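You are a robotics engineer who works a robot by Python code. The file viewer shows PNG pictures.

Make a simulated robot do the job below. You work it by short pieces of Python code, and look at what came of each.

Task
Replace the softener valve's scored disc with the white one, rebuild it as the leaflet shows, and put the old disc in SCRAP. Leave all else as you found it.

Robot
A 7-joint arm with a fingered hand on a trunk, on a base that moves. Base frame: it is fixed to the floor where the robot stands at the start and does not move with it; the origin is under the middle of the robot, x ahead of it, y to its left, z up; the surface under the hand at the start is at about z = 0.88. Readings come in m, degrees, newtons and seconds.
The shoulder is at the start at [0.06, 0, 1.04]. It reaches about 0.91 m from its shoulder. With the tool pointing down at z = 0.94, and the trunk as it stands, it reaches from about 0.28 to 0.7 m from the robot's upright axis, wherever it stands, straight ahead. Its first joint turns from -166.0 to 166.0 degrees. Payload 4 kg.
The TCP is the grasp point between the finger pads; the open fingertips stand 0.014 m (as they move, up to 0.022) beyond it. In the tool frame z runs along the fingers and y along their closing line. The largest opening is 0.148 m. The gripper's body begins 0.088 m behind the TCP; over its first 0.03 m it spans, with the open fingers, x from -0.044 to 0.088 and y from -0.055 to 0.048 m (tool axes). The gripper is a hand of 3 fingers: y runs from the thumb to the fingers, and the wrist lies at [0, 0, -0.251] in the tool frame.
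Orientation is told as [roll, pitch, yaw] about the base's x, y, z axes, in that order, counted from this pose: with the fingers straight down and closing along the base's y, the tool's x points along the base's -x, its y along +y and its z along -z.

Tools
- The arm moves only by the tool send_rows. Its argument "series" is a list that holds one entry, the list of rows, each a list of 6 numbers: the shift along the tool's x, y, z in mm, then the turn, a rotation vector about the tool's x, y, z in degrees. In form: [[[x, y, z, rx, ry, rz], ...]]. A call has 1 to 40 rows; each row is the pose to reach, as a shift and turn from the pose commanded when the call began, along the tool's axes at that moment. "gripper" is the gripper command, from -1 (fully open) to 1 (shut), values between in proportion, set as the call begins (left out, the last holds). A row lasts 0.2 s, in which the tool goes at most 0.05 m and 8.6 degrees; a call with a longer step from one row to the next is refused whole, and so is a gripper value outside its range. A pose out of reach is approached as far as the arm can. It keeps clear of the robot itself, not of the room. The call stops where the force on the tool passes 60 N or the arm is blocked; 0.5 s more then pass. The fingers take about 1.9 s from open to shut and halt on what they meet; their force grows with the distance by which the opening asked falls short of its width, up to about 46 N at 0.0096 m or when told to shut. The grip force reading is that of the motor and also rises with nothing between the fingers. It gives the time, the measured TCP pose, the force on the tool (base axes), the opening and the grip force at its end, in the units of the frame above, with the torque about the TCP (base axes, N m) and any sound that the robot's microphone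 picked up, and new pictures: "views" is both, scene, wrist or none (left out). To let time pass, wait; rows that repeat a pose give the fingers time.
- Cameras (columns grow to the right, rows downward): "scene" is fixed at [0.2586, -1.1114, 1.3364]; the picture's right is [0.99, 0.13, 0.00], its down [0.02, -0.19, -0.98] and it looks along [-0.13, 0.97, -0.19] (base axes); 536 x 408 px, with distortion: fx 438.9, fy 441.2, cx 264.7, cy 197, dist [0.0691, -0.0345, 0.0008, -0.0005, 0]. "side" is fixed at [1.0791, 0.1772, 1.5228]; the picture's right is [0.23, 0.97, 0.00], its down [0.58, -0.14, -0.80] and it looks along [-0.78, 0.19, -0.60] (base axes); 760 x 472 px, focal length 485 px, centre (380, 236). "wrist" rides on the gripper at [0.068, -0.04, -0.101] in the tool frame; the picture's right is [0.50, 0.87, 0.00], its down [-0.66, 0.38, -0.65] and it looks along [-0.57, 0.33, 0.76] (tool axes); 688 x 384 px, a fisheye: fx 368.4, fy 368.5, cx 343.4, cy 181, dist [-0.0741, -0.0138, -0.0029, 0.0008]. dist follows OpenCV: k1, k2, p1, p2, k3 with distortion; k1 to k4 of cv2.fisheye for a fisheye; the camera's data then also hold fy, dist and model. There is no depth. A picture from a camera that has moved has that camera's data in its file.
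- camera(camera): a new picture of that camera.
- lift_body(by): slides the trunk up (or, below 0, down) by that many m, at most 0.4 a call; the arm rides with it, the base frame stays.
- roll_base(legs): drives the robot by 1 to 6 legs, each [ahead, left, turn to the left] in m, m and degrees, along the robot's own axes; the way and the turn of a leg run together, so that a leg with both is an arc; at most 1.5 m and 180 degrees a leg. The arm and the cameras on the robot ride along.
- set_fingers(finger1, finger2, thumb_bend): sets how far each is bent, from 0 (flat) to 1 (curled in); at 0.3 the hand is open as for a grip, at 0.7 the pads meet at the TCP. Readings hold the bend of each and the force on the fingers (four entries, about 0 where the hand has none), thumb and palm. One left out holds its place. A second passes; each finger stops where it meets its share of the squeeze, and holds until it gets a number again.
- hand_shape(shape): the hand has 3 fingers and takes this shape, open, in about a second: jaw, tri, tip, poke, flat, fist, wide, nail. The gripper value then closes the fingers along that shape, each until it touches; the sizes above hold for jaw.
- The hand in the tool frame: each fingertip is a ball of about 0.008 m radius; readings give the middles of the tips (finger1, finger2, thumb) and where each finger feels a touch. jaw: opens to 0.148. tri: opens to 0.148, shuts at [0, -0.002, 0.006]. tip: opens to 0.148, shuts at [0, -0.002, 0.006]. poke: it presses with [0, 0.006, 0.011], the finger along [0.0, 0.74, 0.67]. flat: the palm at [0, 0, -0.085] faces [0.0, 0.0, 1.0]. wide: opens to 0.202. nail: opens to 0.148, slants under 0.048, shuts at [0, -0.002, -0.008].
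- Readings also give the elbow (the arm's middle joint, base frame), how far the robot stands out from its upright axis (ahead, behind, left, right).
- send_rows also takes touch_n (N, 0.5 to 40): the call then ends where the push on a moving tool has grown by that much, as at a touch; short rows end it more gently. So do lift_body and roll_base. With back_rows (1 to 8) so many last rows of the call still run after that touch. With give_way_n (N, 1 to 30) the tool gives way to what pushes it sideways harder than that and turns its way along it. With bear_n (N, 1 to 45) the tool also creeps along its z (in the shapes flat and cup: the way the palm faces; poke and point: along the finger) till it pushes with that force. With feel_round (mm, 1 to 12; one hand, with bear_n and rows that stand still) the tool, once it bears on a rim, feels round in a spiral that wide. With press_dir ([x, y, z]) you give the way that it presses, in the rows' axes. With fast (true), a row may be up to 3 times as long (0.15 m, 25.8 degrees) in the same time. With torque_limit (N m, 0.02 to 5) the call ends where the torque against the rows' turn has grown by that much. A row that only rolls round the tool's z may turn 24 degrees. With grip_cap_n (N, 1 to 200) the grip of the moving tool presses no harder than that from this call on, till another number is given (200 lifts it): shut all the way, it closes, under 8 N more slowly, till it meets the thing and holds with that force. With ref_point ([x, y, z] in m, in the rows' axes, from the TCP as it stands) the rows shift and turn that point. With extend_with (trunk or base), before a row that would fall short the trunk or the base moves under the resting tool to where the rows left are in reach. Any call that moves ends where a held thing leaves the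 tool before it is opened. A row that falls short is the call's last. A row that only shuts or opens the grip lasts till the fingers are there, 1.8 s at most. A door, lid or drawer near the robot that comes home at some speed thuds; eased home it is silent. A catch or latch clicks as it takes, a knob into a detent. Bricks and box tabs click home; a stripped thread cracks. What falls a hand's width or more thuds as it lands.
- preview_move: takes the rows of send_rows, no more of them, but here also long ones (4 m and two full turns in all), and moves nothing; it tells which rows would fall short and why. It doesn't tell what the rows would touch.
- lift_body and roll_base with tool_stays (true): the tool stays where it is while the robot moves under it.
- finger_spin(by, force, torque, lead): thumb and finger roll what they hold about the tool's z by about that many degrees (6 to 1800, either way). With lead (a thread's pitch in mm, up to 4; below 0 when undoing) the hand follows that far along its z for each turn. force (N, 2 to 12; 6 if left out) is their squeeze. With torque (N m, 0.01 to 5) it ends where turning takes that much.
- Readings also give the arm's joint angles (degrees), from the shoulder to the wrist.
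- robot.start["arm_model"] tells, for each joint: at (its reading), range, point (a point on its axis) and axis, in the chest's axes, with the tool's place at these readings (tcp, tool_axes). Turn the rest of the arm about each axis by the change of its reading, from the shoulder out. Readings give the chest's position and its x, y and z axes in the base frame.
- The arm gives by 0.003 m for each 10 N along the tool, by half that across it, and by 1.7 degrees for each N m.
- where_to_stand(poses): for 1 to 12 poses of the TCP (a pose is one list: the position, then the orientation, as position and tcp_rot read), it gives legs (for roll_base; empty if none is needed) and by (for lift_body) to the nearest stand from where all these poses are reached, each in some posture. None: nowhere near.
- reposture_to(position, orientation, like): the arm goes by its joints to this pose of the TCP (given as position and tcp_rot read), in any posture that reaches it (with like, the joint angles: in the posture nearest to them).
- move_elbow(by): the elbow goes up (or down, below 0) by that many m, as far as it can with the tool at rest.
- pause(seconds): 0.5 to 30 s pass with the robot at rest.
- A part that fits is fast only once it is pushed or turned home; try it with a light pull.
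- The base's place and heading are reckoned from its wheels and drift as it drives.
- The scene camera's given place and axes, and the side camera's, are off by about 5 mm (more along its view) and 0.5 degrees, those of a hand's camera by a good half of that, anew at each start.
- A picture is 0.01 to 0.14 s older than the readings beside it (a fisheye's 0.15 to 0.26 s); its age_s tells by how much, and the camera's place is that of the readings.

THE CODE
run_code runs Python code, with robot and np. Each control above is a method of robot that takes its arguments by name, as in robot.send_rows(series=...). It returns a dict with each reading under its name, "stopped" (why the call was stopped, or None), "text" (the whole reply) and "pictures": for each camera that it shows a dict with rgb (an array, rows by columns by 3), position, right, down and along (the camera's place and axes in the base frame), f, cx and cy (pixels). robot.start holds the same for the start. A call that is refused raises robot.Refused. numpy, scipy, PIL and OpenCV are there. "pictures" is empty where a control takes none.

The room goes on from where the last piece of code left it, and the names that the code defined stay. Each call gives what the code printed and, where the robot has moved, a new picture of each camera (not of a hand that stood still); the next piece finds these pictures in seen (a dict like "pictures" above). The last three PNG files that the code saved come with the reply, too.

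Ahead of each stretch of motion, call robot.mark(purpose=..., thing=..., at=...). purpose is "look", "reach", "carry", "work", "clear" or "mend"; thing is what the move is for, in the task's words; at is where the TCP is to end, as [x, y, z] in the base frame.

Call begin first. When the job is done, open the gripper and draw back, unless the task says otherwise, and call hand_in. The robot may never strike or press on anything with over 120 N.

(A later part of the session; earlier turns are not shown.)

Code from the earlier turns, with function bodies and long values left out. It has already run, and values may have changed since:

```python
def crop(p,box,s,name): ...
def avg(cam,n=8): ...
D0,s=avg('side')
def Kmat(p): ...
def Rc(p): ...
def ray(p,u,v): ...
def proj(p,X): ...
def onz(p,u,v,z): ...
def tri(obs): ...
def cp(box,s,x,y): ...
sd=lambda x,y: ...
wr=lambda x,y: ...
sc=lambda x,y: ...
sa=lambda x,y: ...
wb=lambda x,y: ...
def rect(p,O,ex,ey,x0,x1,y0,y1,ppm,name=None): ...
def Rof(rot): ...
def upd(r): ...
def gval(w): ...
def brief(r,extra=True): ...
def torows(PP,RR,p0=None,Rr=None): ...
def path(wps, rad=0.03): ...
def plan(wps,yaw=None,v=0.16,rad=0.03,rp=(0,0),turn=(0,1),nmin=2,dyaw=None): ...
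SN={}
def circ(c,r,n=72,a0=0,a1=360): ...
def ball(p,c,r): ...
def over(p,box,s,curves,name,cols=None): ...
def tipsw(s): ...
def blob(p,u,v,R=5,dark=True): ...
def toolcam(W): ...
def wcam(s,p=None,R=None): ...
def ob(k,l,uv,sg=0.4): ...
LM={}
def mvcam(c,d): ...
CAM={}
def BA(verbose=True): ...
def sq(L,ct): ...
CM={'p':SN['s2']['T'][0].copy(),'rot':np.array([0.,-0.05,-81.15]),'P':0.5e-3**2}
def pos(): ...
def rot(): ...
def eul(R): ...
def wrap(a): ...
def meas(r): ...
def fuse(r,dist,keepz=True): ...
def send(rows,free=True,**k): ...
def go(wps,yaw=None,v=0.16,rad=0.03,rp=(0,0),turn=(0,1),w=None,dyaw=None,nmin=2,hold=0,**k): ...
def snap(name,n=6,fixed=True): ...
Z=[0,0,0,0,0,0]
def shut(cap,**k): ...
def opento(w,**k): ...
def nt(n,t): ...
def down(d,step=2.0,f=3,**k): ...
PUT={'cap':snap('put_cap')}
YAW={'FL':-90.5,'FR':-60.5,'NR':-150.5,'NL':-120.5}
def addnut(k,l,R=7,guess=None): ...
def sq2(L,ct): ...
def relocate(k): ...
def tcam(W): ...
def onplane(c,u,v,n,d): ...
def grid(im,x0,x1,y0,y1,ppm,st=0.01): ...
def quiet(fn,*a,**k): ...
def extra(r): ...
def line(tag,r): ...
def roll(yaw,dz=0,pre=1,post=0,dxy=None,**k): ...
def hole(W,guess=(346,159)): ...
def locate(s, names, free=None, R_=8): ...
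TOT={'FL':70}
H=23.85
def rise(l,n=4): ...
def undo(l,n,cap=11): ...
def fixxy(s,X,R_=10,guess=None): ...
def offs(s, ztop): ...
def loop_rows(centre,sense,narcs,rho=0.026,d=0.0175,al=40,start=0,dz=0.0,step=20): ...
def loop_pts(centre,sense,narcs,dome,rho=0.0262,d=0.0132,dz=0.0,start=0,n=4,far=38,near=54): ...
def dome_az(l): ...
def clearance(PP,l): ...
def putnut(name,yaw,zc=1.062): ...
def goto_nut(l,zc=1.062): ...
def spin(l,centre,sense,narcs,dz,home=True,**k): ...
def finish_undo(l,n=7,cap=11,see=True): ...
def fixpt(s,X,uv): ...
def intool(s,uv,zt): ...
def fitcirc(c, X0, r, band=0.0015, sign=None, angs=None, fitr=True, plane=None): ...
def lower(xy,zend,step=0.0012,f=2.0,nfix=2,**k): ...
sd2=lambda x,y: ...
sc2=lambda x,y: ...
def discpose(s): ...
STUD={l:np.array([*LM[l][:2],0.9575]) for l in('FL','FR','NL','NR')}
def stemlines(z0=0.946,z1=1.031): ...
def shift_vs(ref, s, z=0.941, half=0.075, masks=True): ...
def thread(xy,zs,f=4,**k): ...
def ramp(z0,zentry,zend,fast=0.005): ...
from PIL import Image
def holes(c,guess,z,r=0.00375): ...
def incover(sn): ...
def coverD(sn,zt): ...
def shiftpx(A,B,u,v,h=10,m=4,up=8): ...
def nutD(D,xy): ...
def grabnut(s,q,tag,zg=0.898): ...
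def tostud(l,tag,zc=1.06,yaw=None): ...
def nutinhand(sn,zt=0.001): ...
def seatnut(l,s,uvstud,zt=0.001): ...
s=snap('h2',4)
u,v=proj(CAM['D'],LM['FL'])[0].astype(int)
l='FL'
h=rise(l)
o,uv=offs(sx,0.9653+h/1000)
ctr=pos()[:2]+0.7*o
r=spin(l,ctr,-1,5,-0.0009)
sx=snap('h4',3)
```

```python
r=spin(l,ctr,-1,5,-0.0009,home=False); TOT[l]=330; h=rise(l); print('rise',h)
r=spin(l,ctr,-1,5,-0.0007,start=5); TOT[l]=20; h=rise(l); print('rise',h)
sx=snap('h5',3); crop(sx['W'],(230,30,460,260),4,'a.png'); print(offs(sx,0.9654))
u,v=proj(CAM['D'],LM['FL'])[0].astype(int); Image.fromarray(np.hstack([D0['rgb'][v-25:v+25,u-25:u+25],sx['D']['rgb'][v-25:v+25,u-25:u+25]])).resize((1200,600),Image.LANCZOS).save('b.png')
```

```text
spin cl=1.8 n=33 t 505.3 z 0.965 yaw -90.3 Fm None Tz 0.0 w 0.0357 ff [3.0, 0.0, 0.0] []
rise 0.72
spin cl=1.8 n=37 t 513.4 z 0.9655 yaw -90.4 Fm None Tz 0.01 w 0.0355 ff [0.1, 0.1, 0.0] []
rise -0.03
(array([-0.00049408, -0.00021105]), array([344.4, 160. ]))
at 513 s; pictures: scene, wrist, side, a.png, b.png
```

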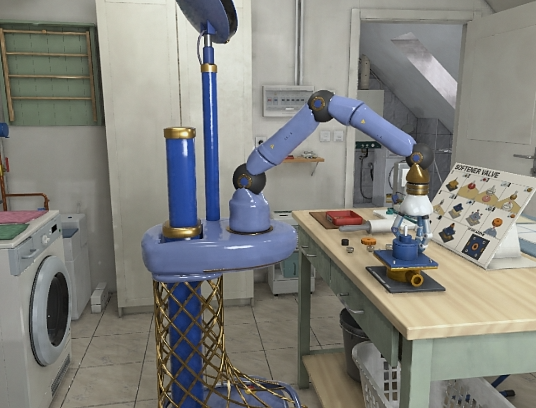

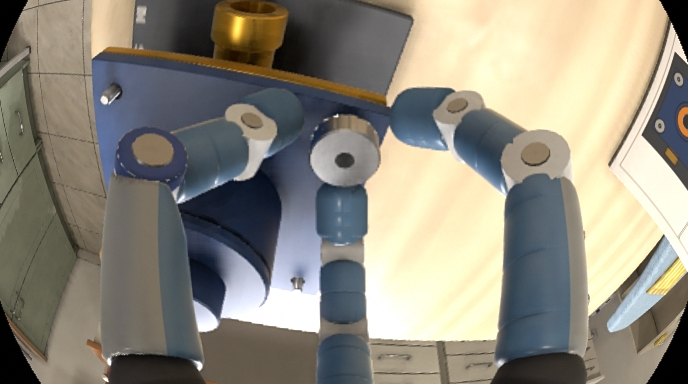

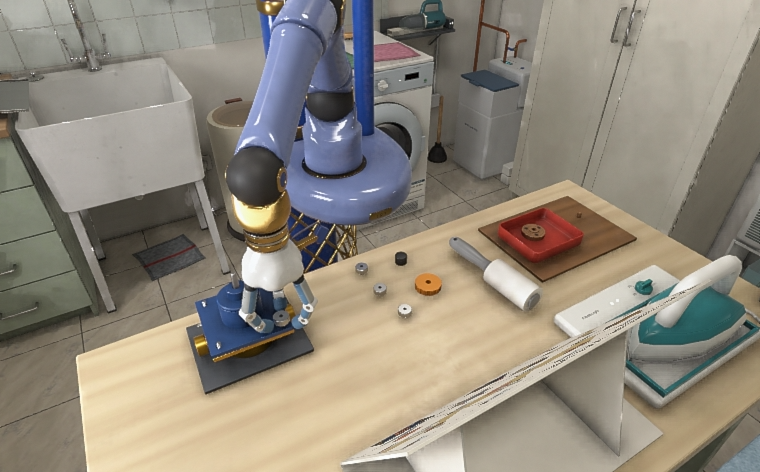

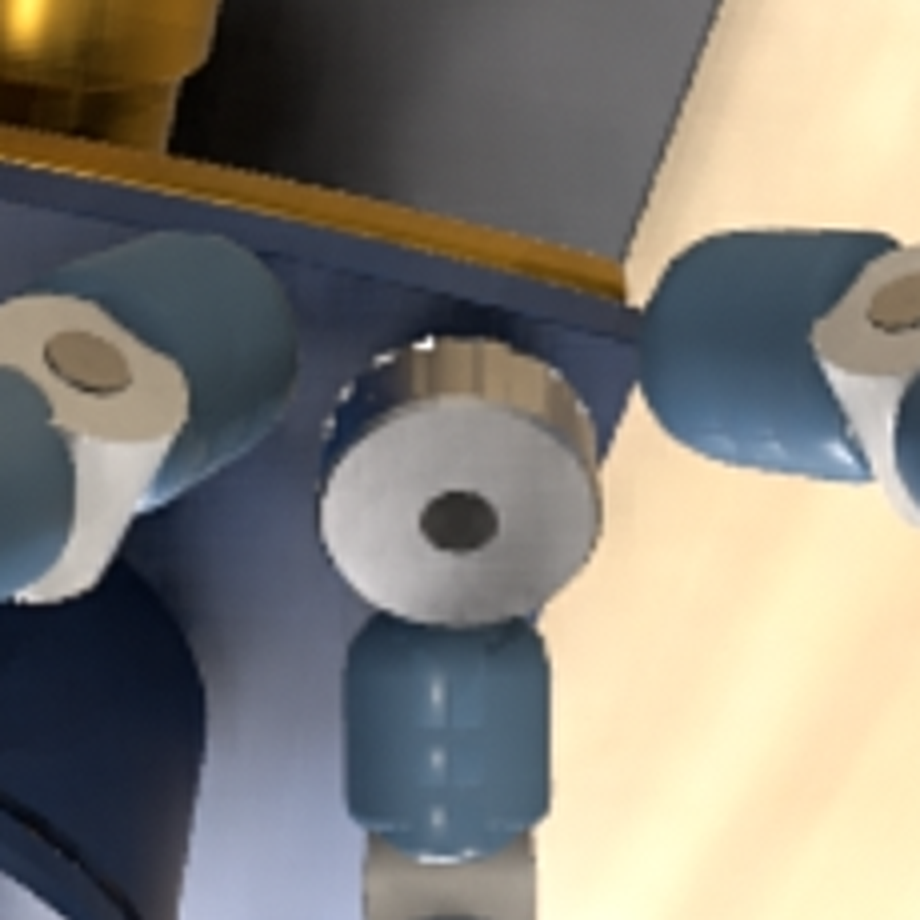

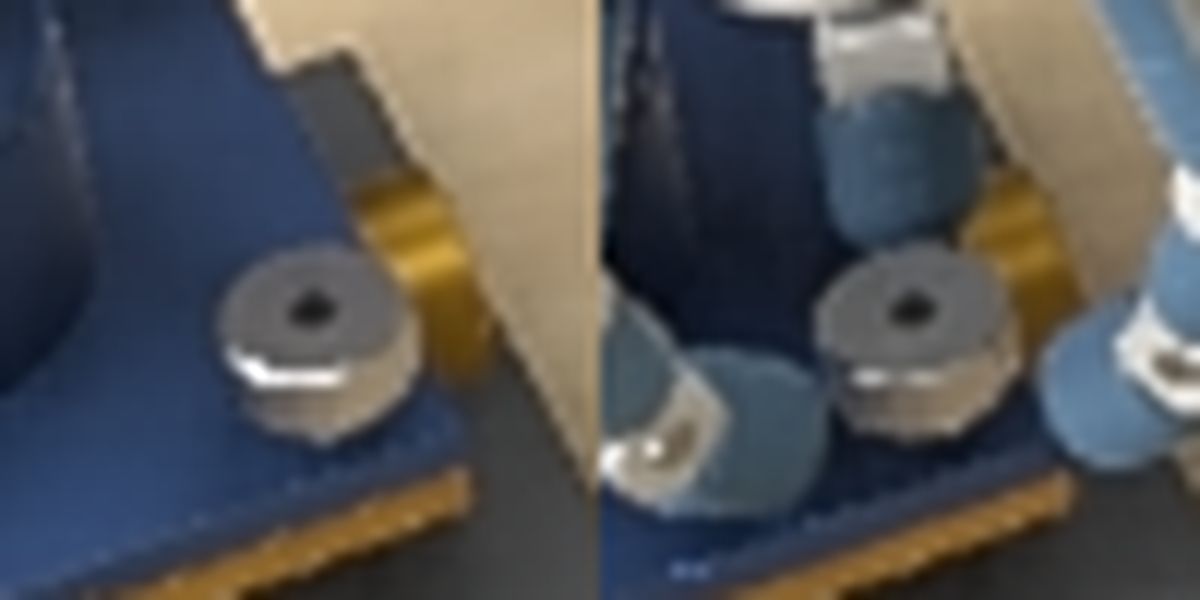

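```python
def snug(l,lim=0.15,step=5.0,cap=14,dxy=None):
    a=float(rot()[2]-(YAW[l]-H)); n=int(np.ceil(a/step))
    rows=[Z]+[[0,0,0.2*(i+1)/n,0,0,a*(i+1)/n] for i in range(n)]; rows+=[rows[-1]]*2
    r=quiet(send,rows,free=False,gripper=1.0,grip_cap_n=cap,torque_limit=lim); line('snug',r); print('  ',r['stopped']); return r
r=snug(l)
print(r['text']); print(rise(l))
sx=snap('h6',3); crop(sx['W'],(230,30,460,260),4,'a.png')
```

```text
snug t 515.9 z 0.965 yaw -114.5 Fm [-0.62, -2.05, 0.11] Tz 0.06 w 0.0201 ff [11.6, 12.7, 11.5] []
   None
time: 515.9
position: [0.5204, 0.1497, 0.965]
tcp_rot: [-0.4, 0.2, -114.5]
ft_force: [-0.8, -1.8, 0.5]
mean force: [-0.62, -2.05, 0.11]
ft_torque: [0.01, 0.02, 0.06]
grip_width: 0.0201
grasp_force: 14.3
shape: tip
bend: [0.65, 0.65, 0.64]
finger forces: [11.6, 12.7, 0.0, 0.1, 11.5, 0.0]
fingertips: [[0.0156, 0.0082, 0.0063], [-0.0142, 0.0093, 0.0056], [-0.0009, -0.0165, 0.0056]]
touch: [[0.0104, 0.0071, 0.0052], [-0.0105, 0.0067, 0.0059], [-0.0001, -0.0117, 0.0055]]
joint angles: [21.4, 40.3, -19.6, 83.5, 14.9, 59.1, -4.3]
elbow: [0.2601, 0.2795, 1.3504]
joints allow a turn about the tool's z of: [200.0, -210.0]
trunk travel left (down, up): [-0.554, 0.036]
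robot x, y, heading: [-0.0392, 0.3037, 15.8]
stands out: [0.559, 0.306, 0.342, 0.359]
chest position: [-0.0405, 0.3015, 1.119]
chest axes: [[0.963, 0.2694, -0.0001], [-0.2694, 0.963, 0.0002], [0.0002, -0.0002, 1.0]]
0.07
at 516 s; pictures: scene, wrist, side, a.png
```

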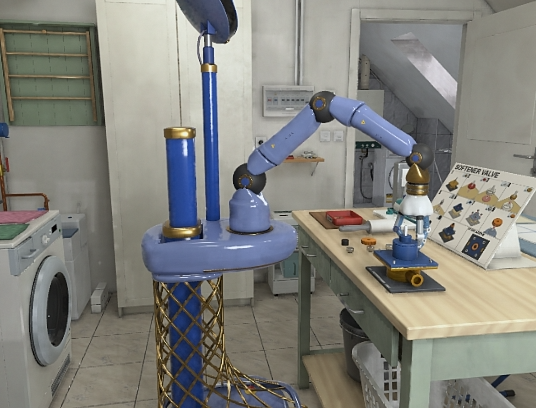

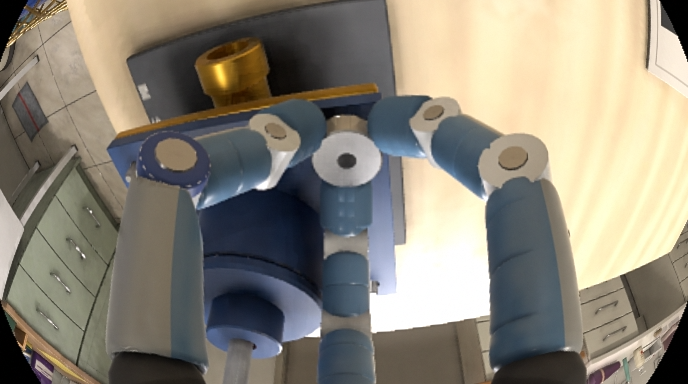

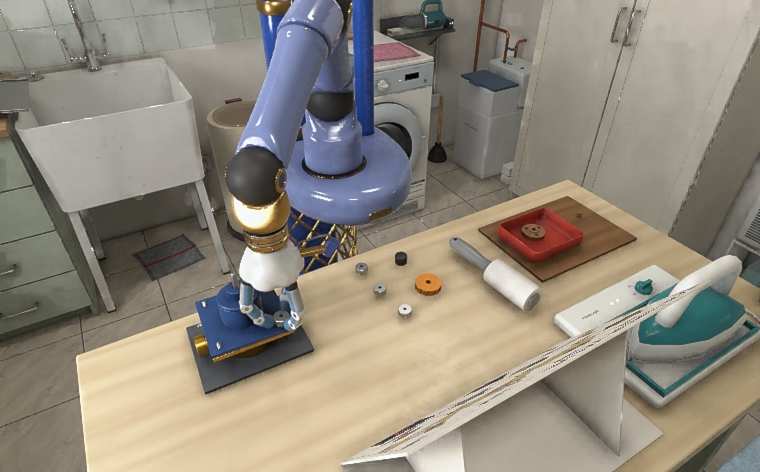

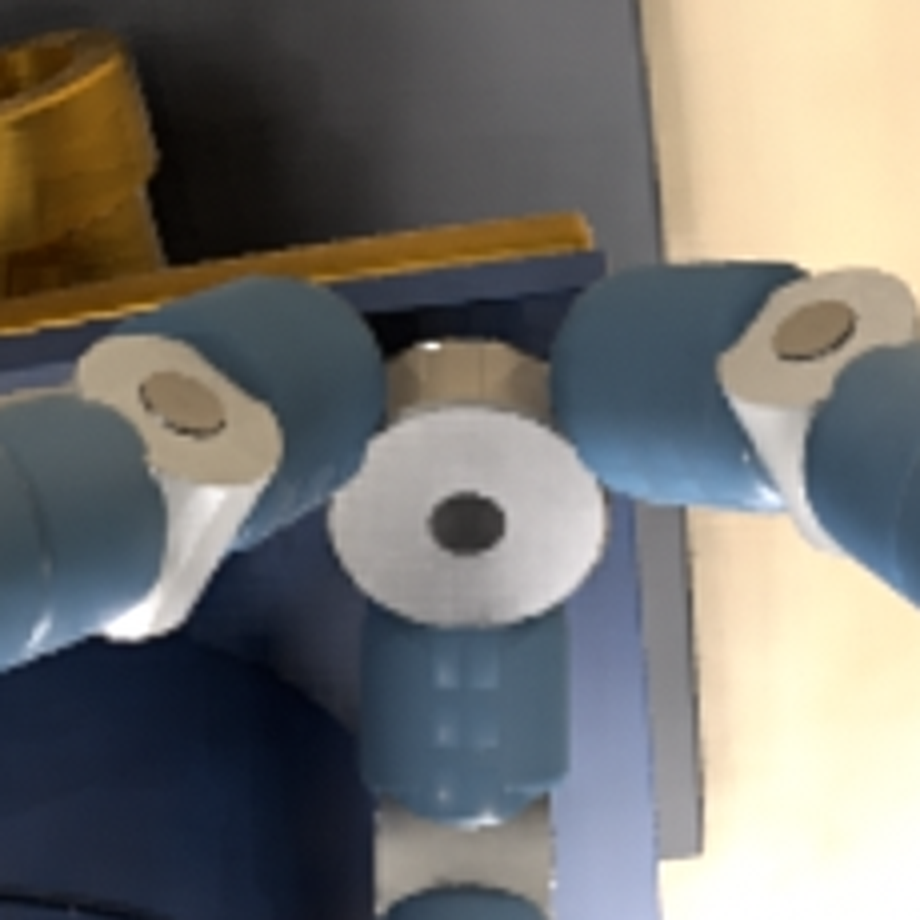

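```python
r=roll(YAW[l]+H,dz=0.0003,pre=1,gripper=gval(0.032)); line('back',r); print('rise',rise(l))
s1_=snap('h7',3,False)
r=snug(l)
print(rise(l))
sx=snap('h8',3)
Image.fromarray(np.hstack([SN[k]['W']['rgb'][100:200,295:395] for k in ('h6','h7','h8')])).resize((1500,500),Image.LANCZOS).save('a.png')
print([robot.pause(seconds=0.5)['ft_torque'] for i in range(0)])
```

```text
back t 517.8 z 0.9653 yaw -66.6 Fm None Tz -0.05 w 0.0317 ff [0.0, 0.0, 0.0] []
rise -0.17
snug t 522.5 z 0.9638 yaw -114.0 Fm None Tz 0.17 w 0.0213 ff [14.8, 13.1, 11.1] ['stopped in row 12: the torque grew by the amount asked; the commanded pose is now the measured one']
   stopped in row 12: the torque grew by the amount asked; the commanded pose is now the measured one
-0.21
[]
at 522 s; pictures: scene, wrist, side, a.png
```

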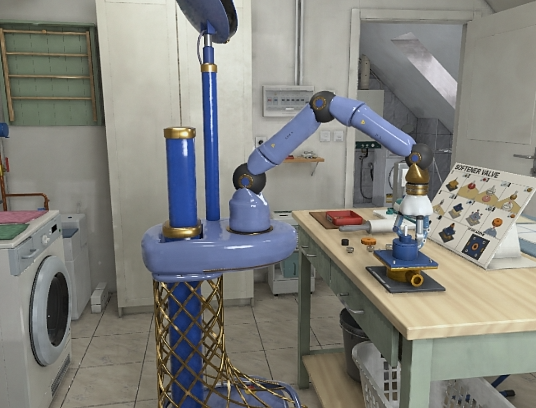

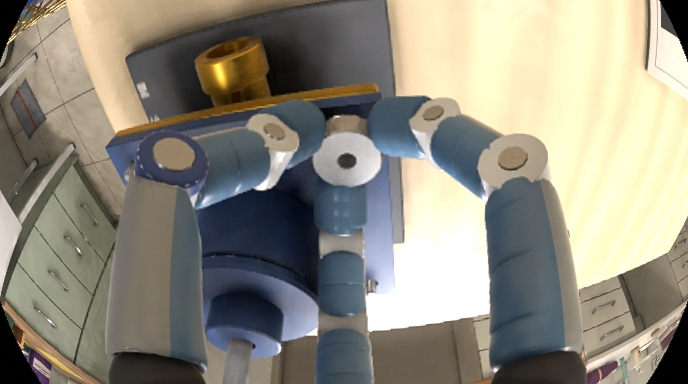

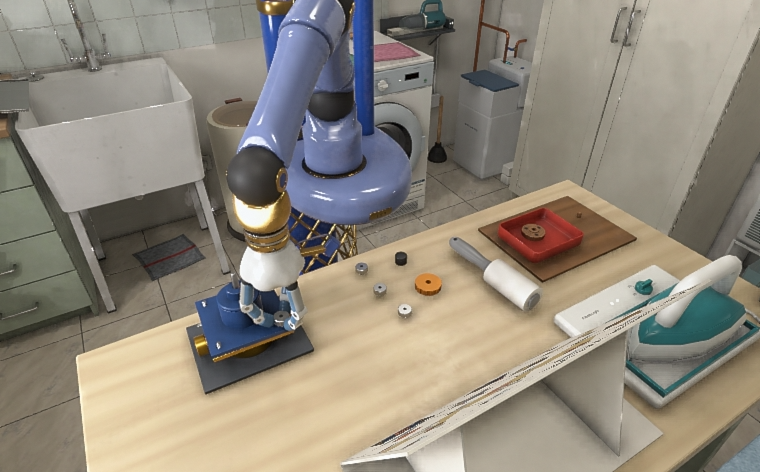

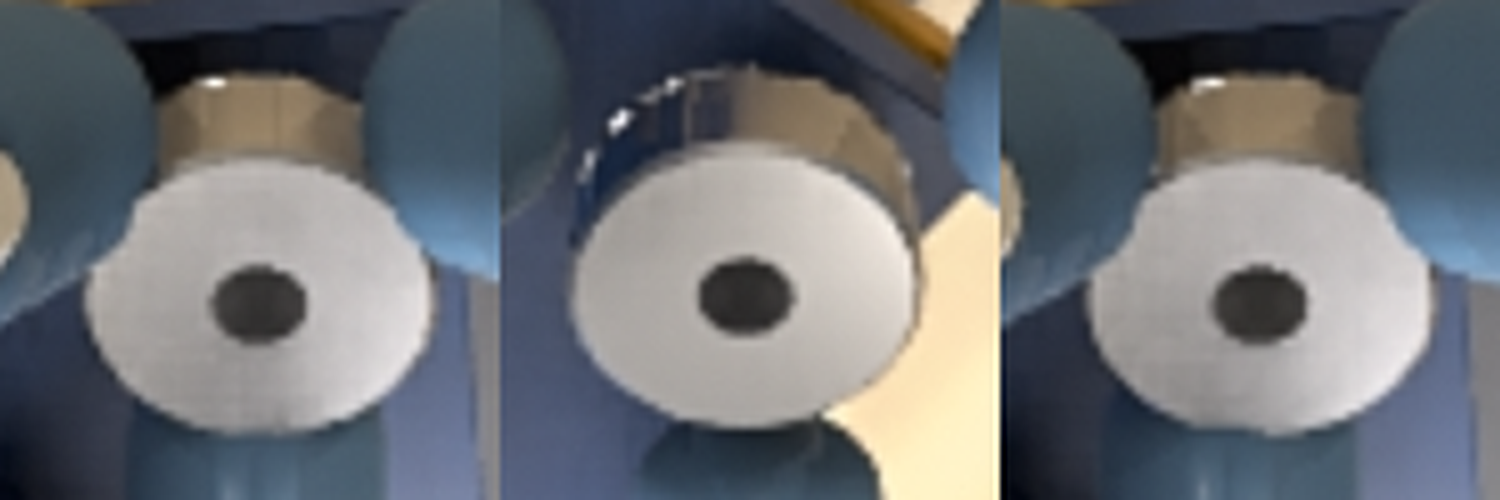

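```python
def leave_and_fetch(l,n,yaw,tag,zc=1.03,mid=None):
    p=pos()
    robot.mark(purpose='clear',thing='thumb nut',at=[*p[:2],1.0])
    r=opento(0.036)
    h=rise(l); print('final rise',l,h)
    q=nutD(avg('side',3)[0],PUT[n]['pos'][:2]) if n in ('n1','n2','n3','n4') else None
    if np.linalg.norm(q-PUT[n]['pos'][:2])>0.003: print('nut not at its spot?',q); q=PUT[n]['pos'][:2].copy()
    robot.mark(purpose='reach',thing='thumb nut',at=[*q,0.898])
    wp=[[*p[:2],zc],[*(0.4*p[:2]+0.6*q),zc-0.005] if mid is None else mid,[*q,0.96],[*q,0.924]]
    r=go(wp,yaw=yaw,v=0.2,rad=[0.025,0.06,0.025],turn=(0.3,0.92),hold=2); assert not r['stopped']
    return snap(tag,4),q
s,q=leave_and_fetch('FL','n3',-60,'i0',zc=1.02)
sx=grabnut(s,q,'i1')
crop(sx['W'],(230,30,460,260),4,'a.png')
```

```text
t=523.8 pos=[0.5206, 0.1489, 0.9639] rot=[0.0, 0.0, -114.2] F=[0.2, -0.2, -0.5] T=[-0.01, -0.01, 0.0] w=0.0367 gf=0.2 ff=[0.1, 0.1, 0.1, 0.0, 0.0, 0.1] j7=-5.0 stopped=None
   | mean force: [-0.19, 0.06, 0.39]
   | joints allow a turn about the tool's z of: [200.0, -210.0]
   est [0.5218 0.1496 0.9645] [-1.00e-01  0.00e+00 -1.14e+02] meas-est mm [-0.3 -0.  -0. ]
final rise FL 0.02
t=527.0 pos=[0.4213, 0.3347, 0.9227] rot=[0.0, -0.1, -60.4] F=[-0.2, -0.2, 0.1] T=[-0.02, 0.0, 0.01] w=0.038 gf=0.0 ff=[0.0, 0.0, 0.0, 0.0, 0.0, 0.0] j7=-31.4 stopped=None
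   | mean force: [-0.09, -0.4, 0.06]
   | joints allow a turn about the tool's z of: [250.0, -200.0]
   est [0.4222 0.3345 0.9235] [ -0.   -0.  -60.1] meas-est mm [-0.3  0.3 -0.3]
nut off mm [-0.3  0.2]
t=528.3 pos=[0.4217, 0.3335, 0.8985] rot=[0.0, -0.1, -60.4] F=[0.5, 1.1, -0.3] T=[-0.01, 0.0, 0.02] w=0.038 gf=0.1 ff=[0.1, 0.0, 0.0, 0.0, 0.0, 0.0] j7=-32.0 stopped=None
   | joints allow a turn about the tool's z of: [250.0, -200.0]
   est [0.4224 0.3341 0.8984] [ -0.   -0.  -60.2] meas-est mm [-0.  -0.3  0.6]
t=529.6 pos=[0.4218, 0.3336, 0.8984] rot=[0.0, -0.1, -60.4] F=[0.2, -0.7, -0.4] T=[-0.05, -0.03, 0.03] w=0.0221 gf=10.8 ff=[8.5, 8.2, 0.1, 0.0, 8.5, 0.1] j7=-32.0 stopped=None
   | mean force: [0.07, -0.08, 0.21]
   | touch: [[0.0105, 0.0046, 0.0055], [-0.0097, 0.0063, 0.005], [0.0011, -0.012, 0.0044]]
   | joints allow a turn about the tool's z of: [250.0, -200.0]
   est [0.4224 0.3341 0.8984] [ -0.   -0.  -60.2] meas-est mm [ 0.1 -0.2  0.5]
hole uv [345.4 156.5]
at 530 s; pictures: scene, wrist, side, a.png
```

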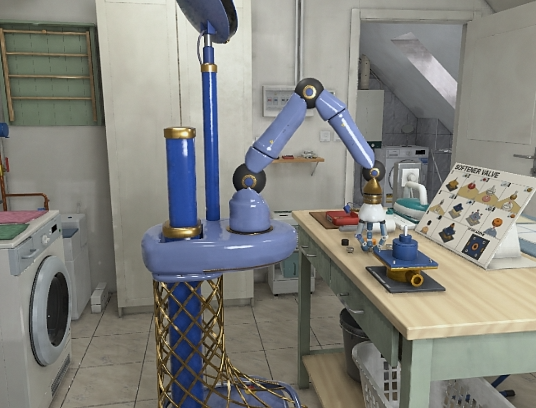

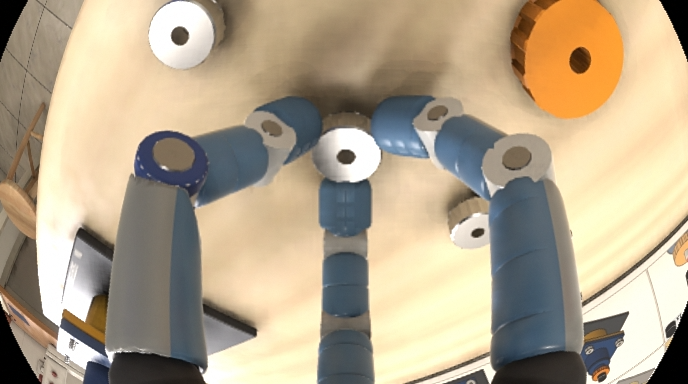

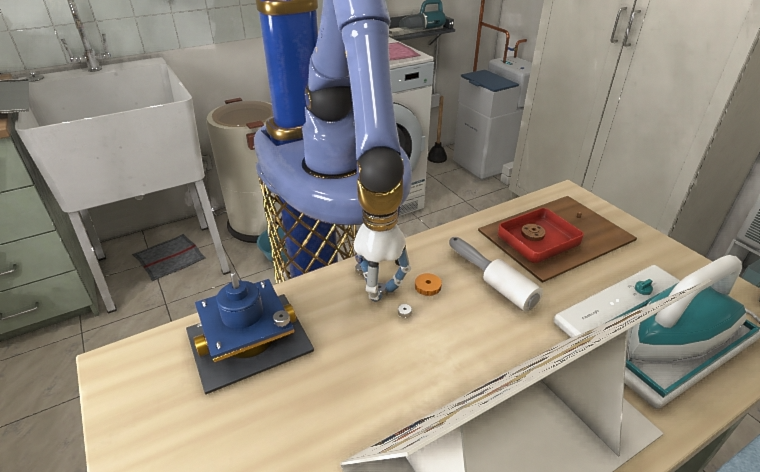

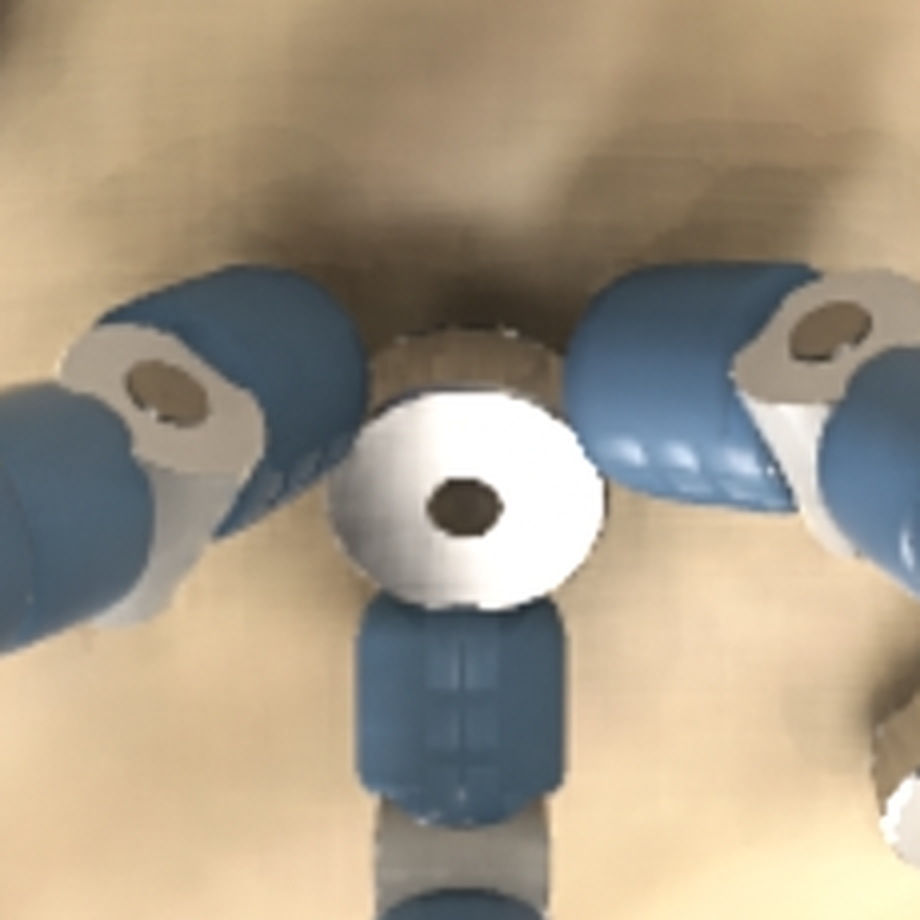

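```python
l='NR'
s=tostud(l,'i2',zc=1.062)
print(nutinhand(s,0.0016), proj(wcam(s),STUD[l]))
over(wcam(s),(305,70,385,150),10,[np.array([STUD[l]]),circ([*LM[l][:2],0.949],0.00375,24),circ([*LM[l][:2],0.9575],0.002,16)],'b.png')
```

```text
t=533.5 pos=[0.4489, 0.0273, 0.9969] rot=[0.0, 0.2, -8.8] F=[1.0, -0.3, 1.0] T=[0.01, 0.0, 0.0] w=0.0229 gf=11.3 ff=[8.9, 8.3, 0.0, 0.0, 9.4, 0.0] j7=-117.7 stopped=None
   | mean force: [0.52, 0.11, -0.47]
   | touch: [[0.0121, 0.005, 0.0042], [-0.01, 0.0049, 0.0044], [0.0013, -0.013, 0.0048]]
   | joints allow a turn about the tool's z of: [330.0, -90.0]
   est [0.449  0.0272 0.9971] [ 0.   0.1 -8.7] meas-est mm [0. 0. 0.]
(array([346.6, 156.4]), array([ 0.42, -0.15]), np.float64(3.26), array([ 0.3 , -0.24]), np.float64(12.13), array([ 0.27, -0.27,  5.07])) [[345.34081838 104.77913044]]
at 534 s; pictures: scene, wrist, side, b.png
```

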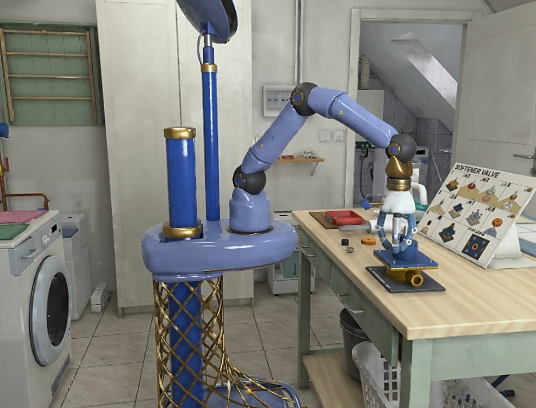

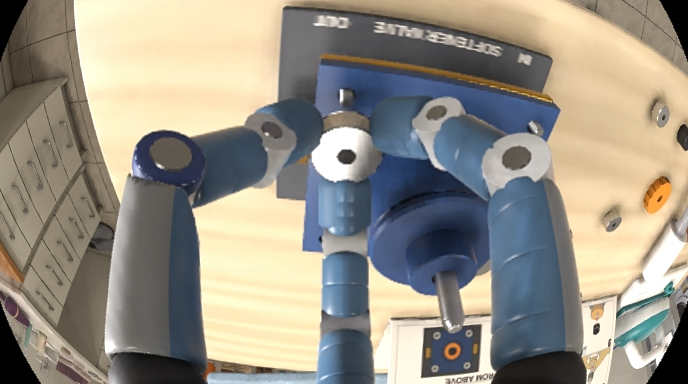

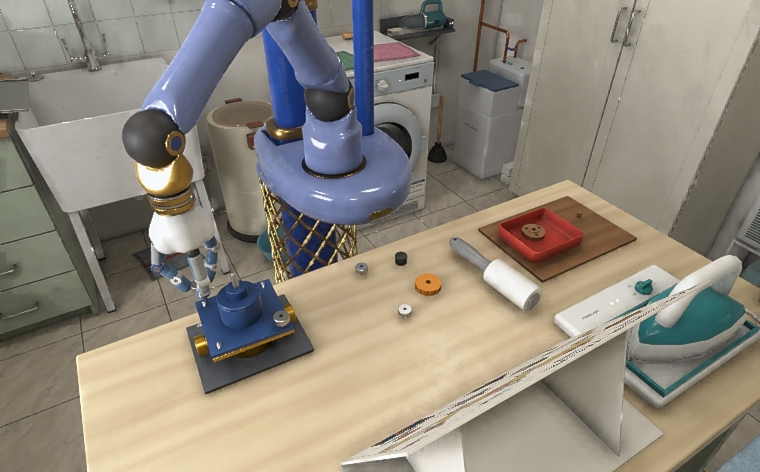

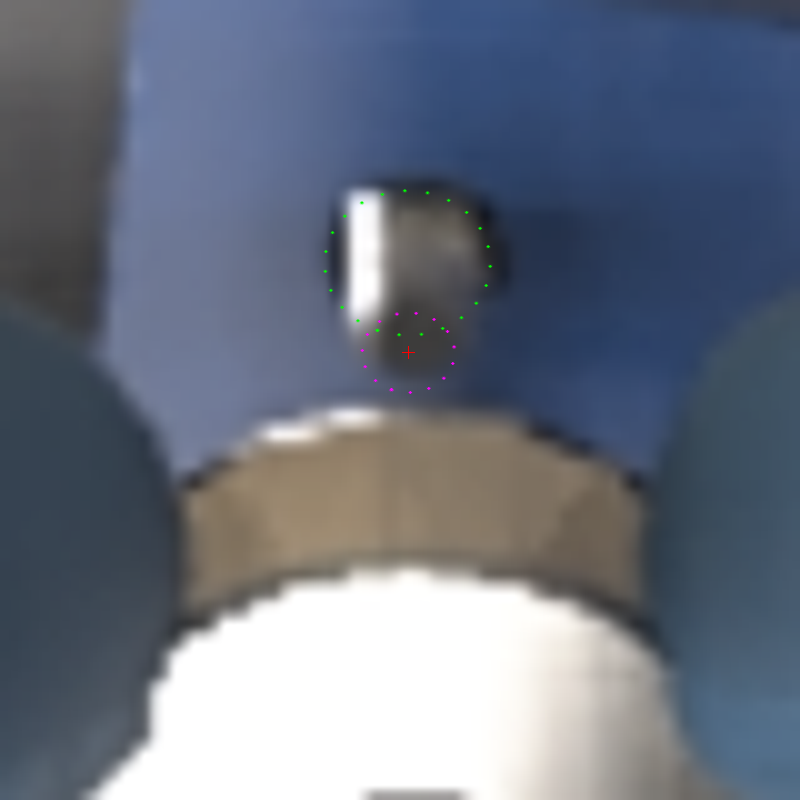

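```python
r=seatnut(l,s,(346.1,103.7),zt=0.0016); assert r['stopped'] and pos()[2]<0.9712
robot.mark(purpose='work',thing='thumb nut',at=[*STUD[l][:2],0.9665])
TOT[l]=1080
r=roll(YAW[l]-H,dz=-0.0009,pre=0,post=2,torque_limit=0.12); line('start',r); print(r['stopped']); print('rise',rise(l))
sx=snap('i3',3); crop(sx['W'],(230,30,460,260),4,'a.png')
u,v=proj(CAM['D'],LM[l])[0].astype(int); crop(sx['D'],(u-25,v-25,u+25,v+25),12,'b.png')
```

```text
xy correction mm [ 0.62 -0.11]
in hand [ 0.52 -0.05  1.6 ]
t=536.7 pos=[0.4487, 0.0265, 0.9689] rot=[0.0, 0.3, -8.8] F=[-0.2, 1.2, -1.3] T=[-0.01, 0.0, -0.01] w=0.0232 gf=10.6 ff=[10.1, 7.7, 0.0, 0.0, 9.5, 0.0] j7=-117.8 stopped=stopped in row 14: the force on the tool changed by as much as was asked; the commanded pose now lies on the row's line, as far along as the tool got
   | touch: [[0.0117, 0.0048, 0.0044], [-0.0096, 0.0045, 0.0052], [0.0013, -0.013, 0.0055]]
   | joints allow a turn about the tool's z of: [330.0, -90.0]
   | stopped in row 14: the force on the tool changed by as much as was asked; the commanded pose now lies on the row's line, as far along as the tool got
   est [0.4496 0.0271 0.969 ] [ 0.   0.1 -8.7] meas-est mm [-0.5 -0.1  0. ]
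start t 537.8 z 0.9688 yaw -54.3 Fm [0.61, -0.01, 0.34] Tz 0.01 w 0.0225 ff [10.5, 8.2, 9.9] []
None
rise 3.01
at 538 s; pictures: scene, wrist, side, a.png, b.png
```

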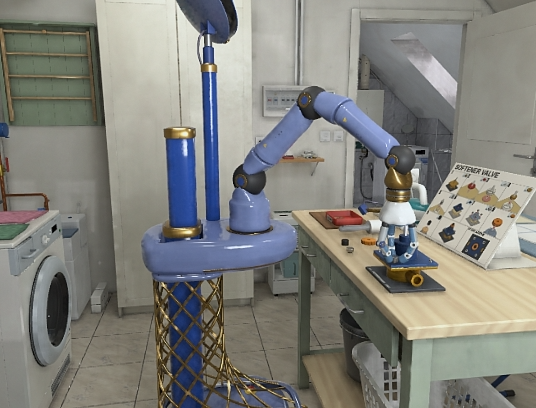

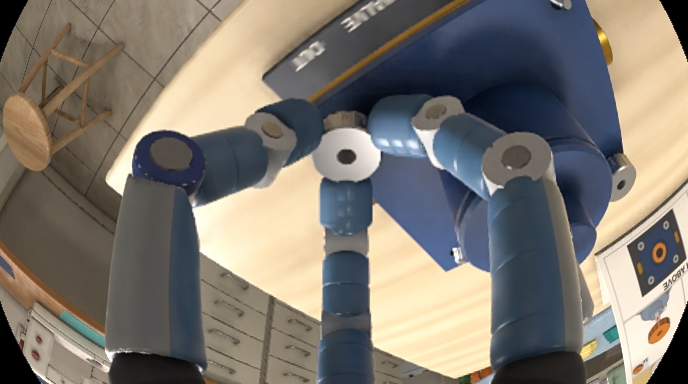

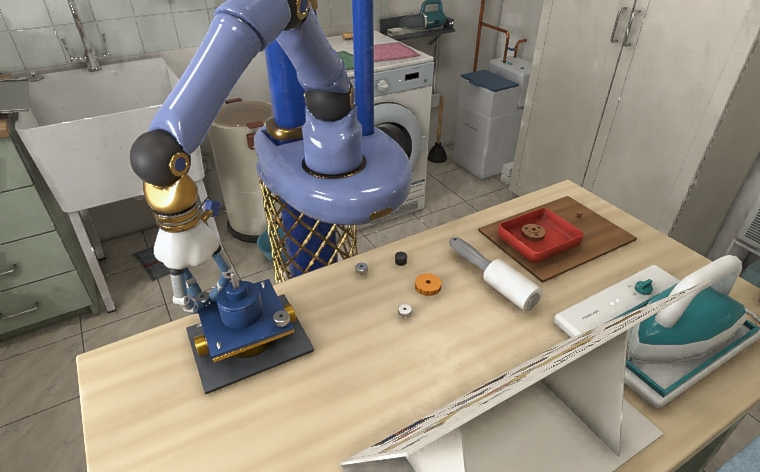

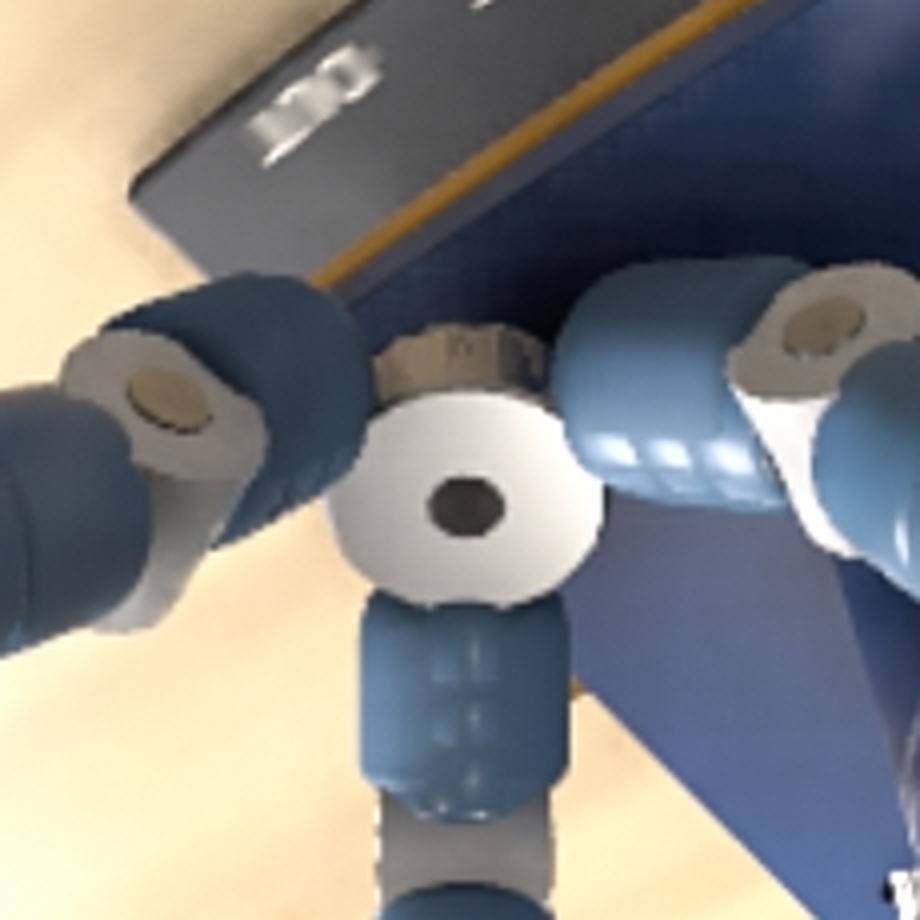

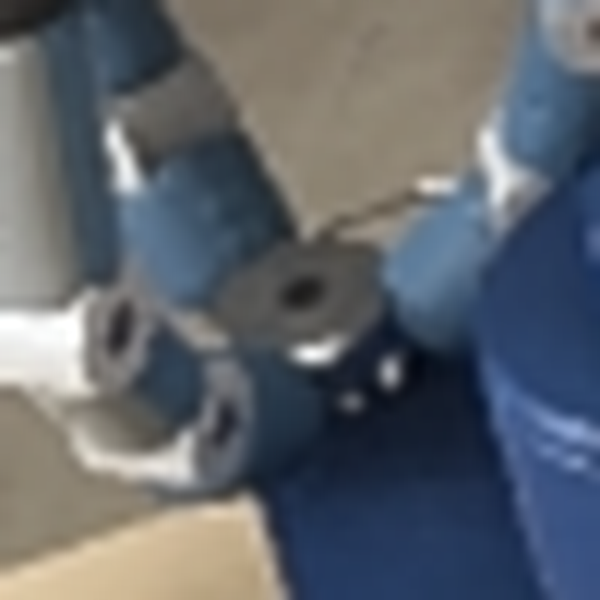

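```python
r=roll(YAW[l]+H,dz=0.0006,pre=1,gripper=gval(0.032)); line('back',r)
r=roll(YAW[l]-H,dz=-0.001,pre=1,post=1,gripper=1.0,grip_cap_n=10,torque_limit=0.12); line('turn',r); print(r['stopped']); print('rise',rise(l))
r=roll(YAW[l],dz=0.0003,pre=1,post=1,gripper=gval(0.036)); line('open',r)
sx=snap('i4',3,False); o,uv=offs(sx,0.9653+0.00275); print(o*1e3,uv,pos())
ctr=pos()[:2]+0.7*o
r=spin(l,ctr,-1,5,-0.0009,home=False); TOT[l]=650; print('rise',rise(l))
sx=snap('i5',3); crop(sx['W'],(230,30,460,260),4,'a.png')
u,v=proj(CAM['D'],LM[l])[0].astype(int); crop(sx['D'],(u-25,v-25,u+25,v+25),12,'b.png')
```

```text
back t 539.7 z 0.9688 yaw -6.4 Fm None Tz 0.01 w 0.0317 ff [0.0, 0.1, 0.1] []
turn t 541.5 z 0.9683 yaw -54.4 Fm None Tz 0.03 w 0.0211 ff [7.7, 7.7, 7.5] []
None
rise 2.79
open t 543.2 z 0.9684 yaw -30.3 Fm None Tz 0.0 w 0.0363 ff [0.0, 0.0, 0.0] []
[-1.09756573 -0.00354532] [346.  157.9] [0.44951727 0.02715025 0.96795814]
spin cl=1.8 n=34 t 550.4 z 0.9663 yaw -30.6 Fm None Tz -0.01 w 0.0358 ff [2.2, 0.0, 0.1] []
rise 1.75
at 550 s; pictures: scene, wrist, side, a.png, b.png
```

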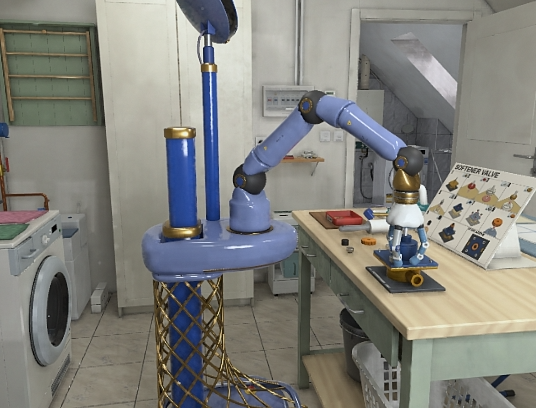

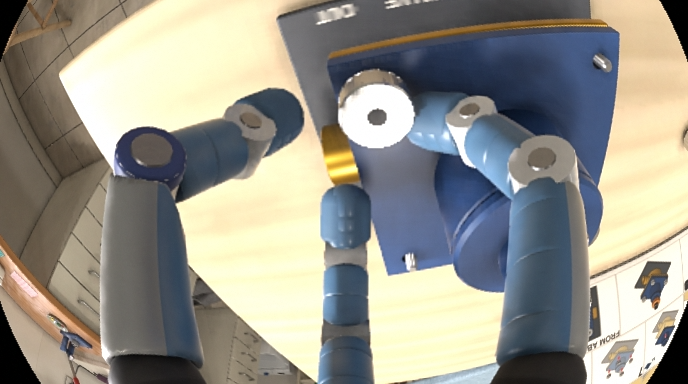

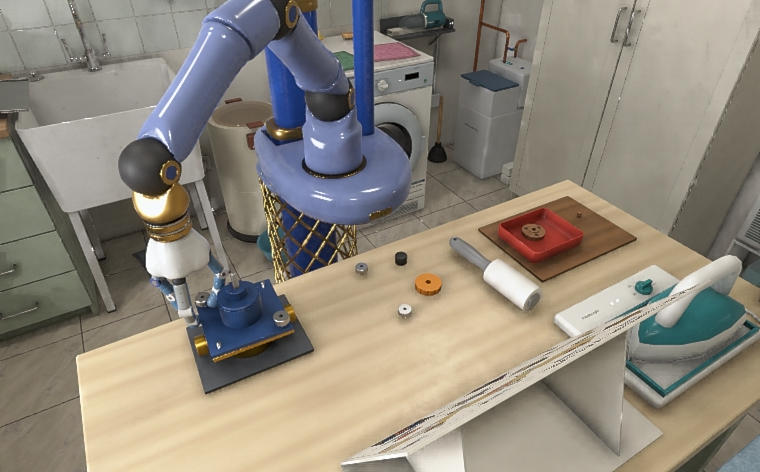

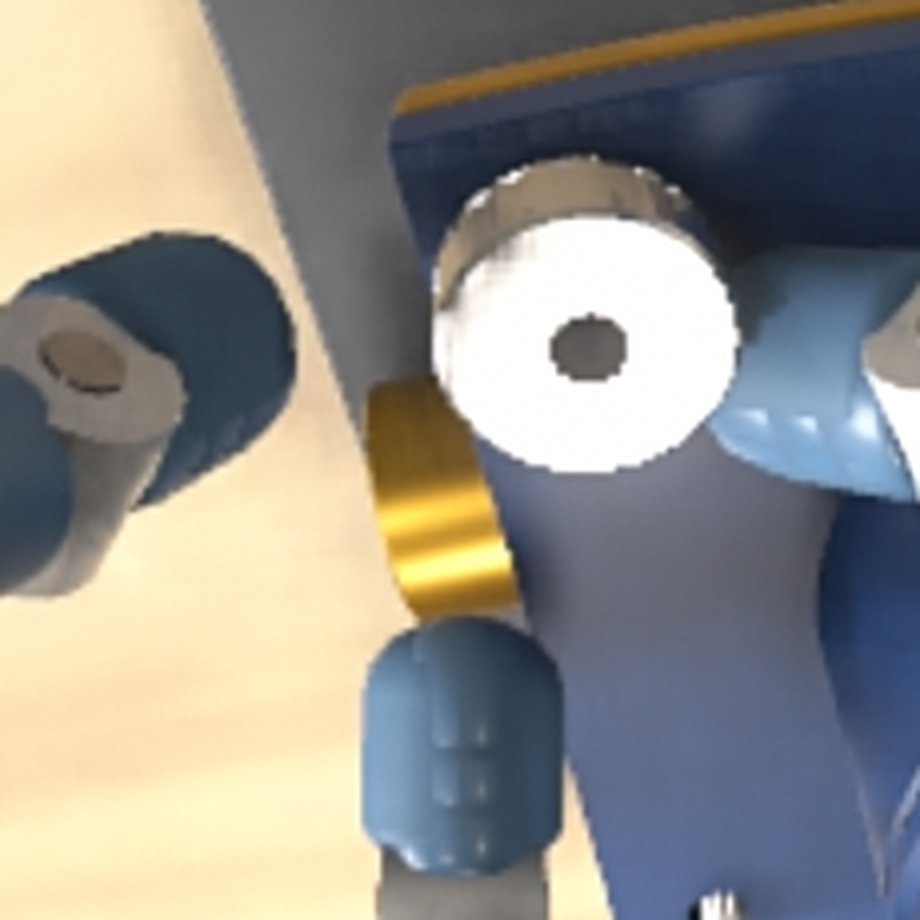

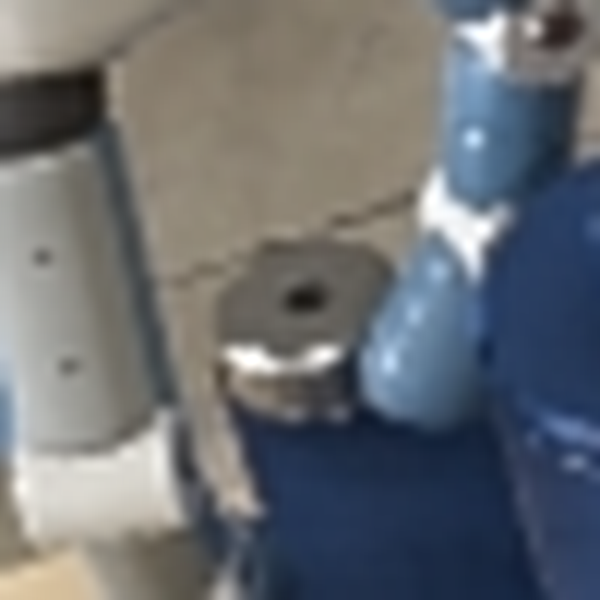

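```python
def to_top(l,ctr,z):
    y0=rot()[2]
    PP=[[*(0.5*ctr+0.5*pos()[:2]),z],[*ctr,z],[*ctr,z]]; RR=[Rof([0,0,y0]),Rof([0,0,y0+3]),Rof([0,0,YAW[l]+H-2])]
    rows=torows(PP,RR); 
    # last row only rolls
    r=quiet(send,rows,free=False,gripper=gval(0.032)); line('top',r); return r
r=spin(l,ctr,-1,6,-0.0009,home=False,start=5); TOT[l]=230; h=rise(l); print('rise',h)
n=int(np.clip(np.ceil((h+0.05)/0.19),1,6)); print(n)
r=spin(l,ctr,-1,n,-0.0004,home=False,start=11); TOT[l]=0; h=rise(l); print('rise',h)
sx=snap('i6',3)
u,v=proj(CAM['D'],LM[l])[0].astype(int); Image.fromarray(np.hstack([D0['rgb'][v-25:v+25,u-25:u+25],sx['D']['rgb'][v-25:v+25,u-25:u+25]])).resize((1200,600),Image.LANCZOS).save('b.png')
print(pos(),ctr)
```

```text
spin cl=1.8 n=40 t 559.0 z 0.9661 yaw -30.6 Fm None Tz -0.02 w 0.0367 ff [2.1, 0.1, 0.0] []
rise 0.74
5
spin cl=1.8 n=33 t 566.1 z 0.9651 yaw -30.7 Fm None Tz -0.02 w 0.036 ff [0.0, 2.2, 0.0] []
rise -0.24
[0.43021509 0.01663038 0.96582639] [0.44874897 0.02714777]
at 566 s; pictures: scene, wrist, side, b.png
```

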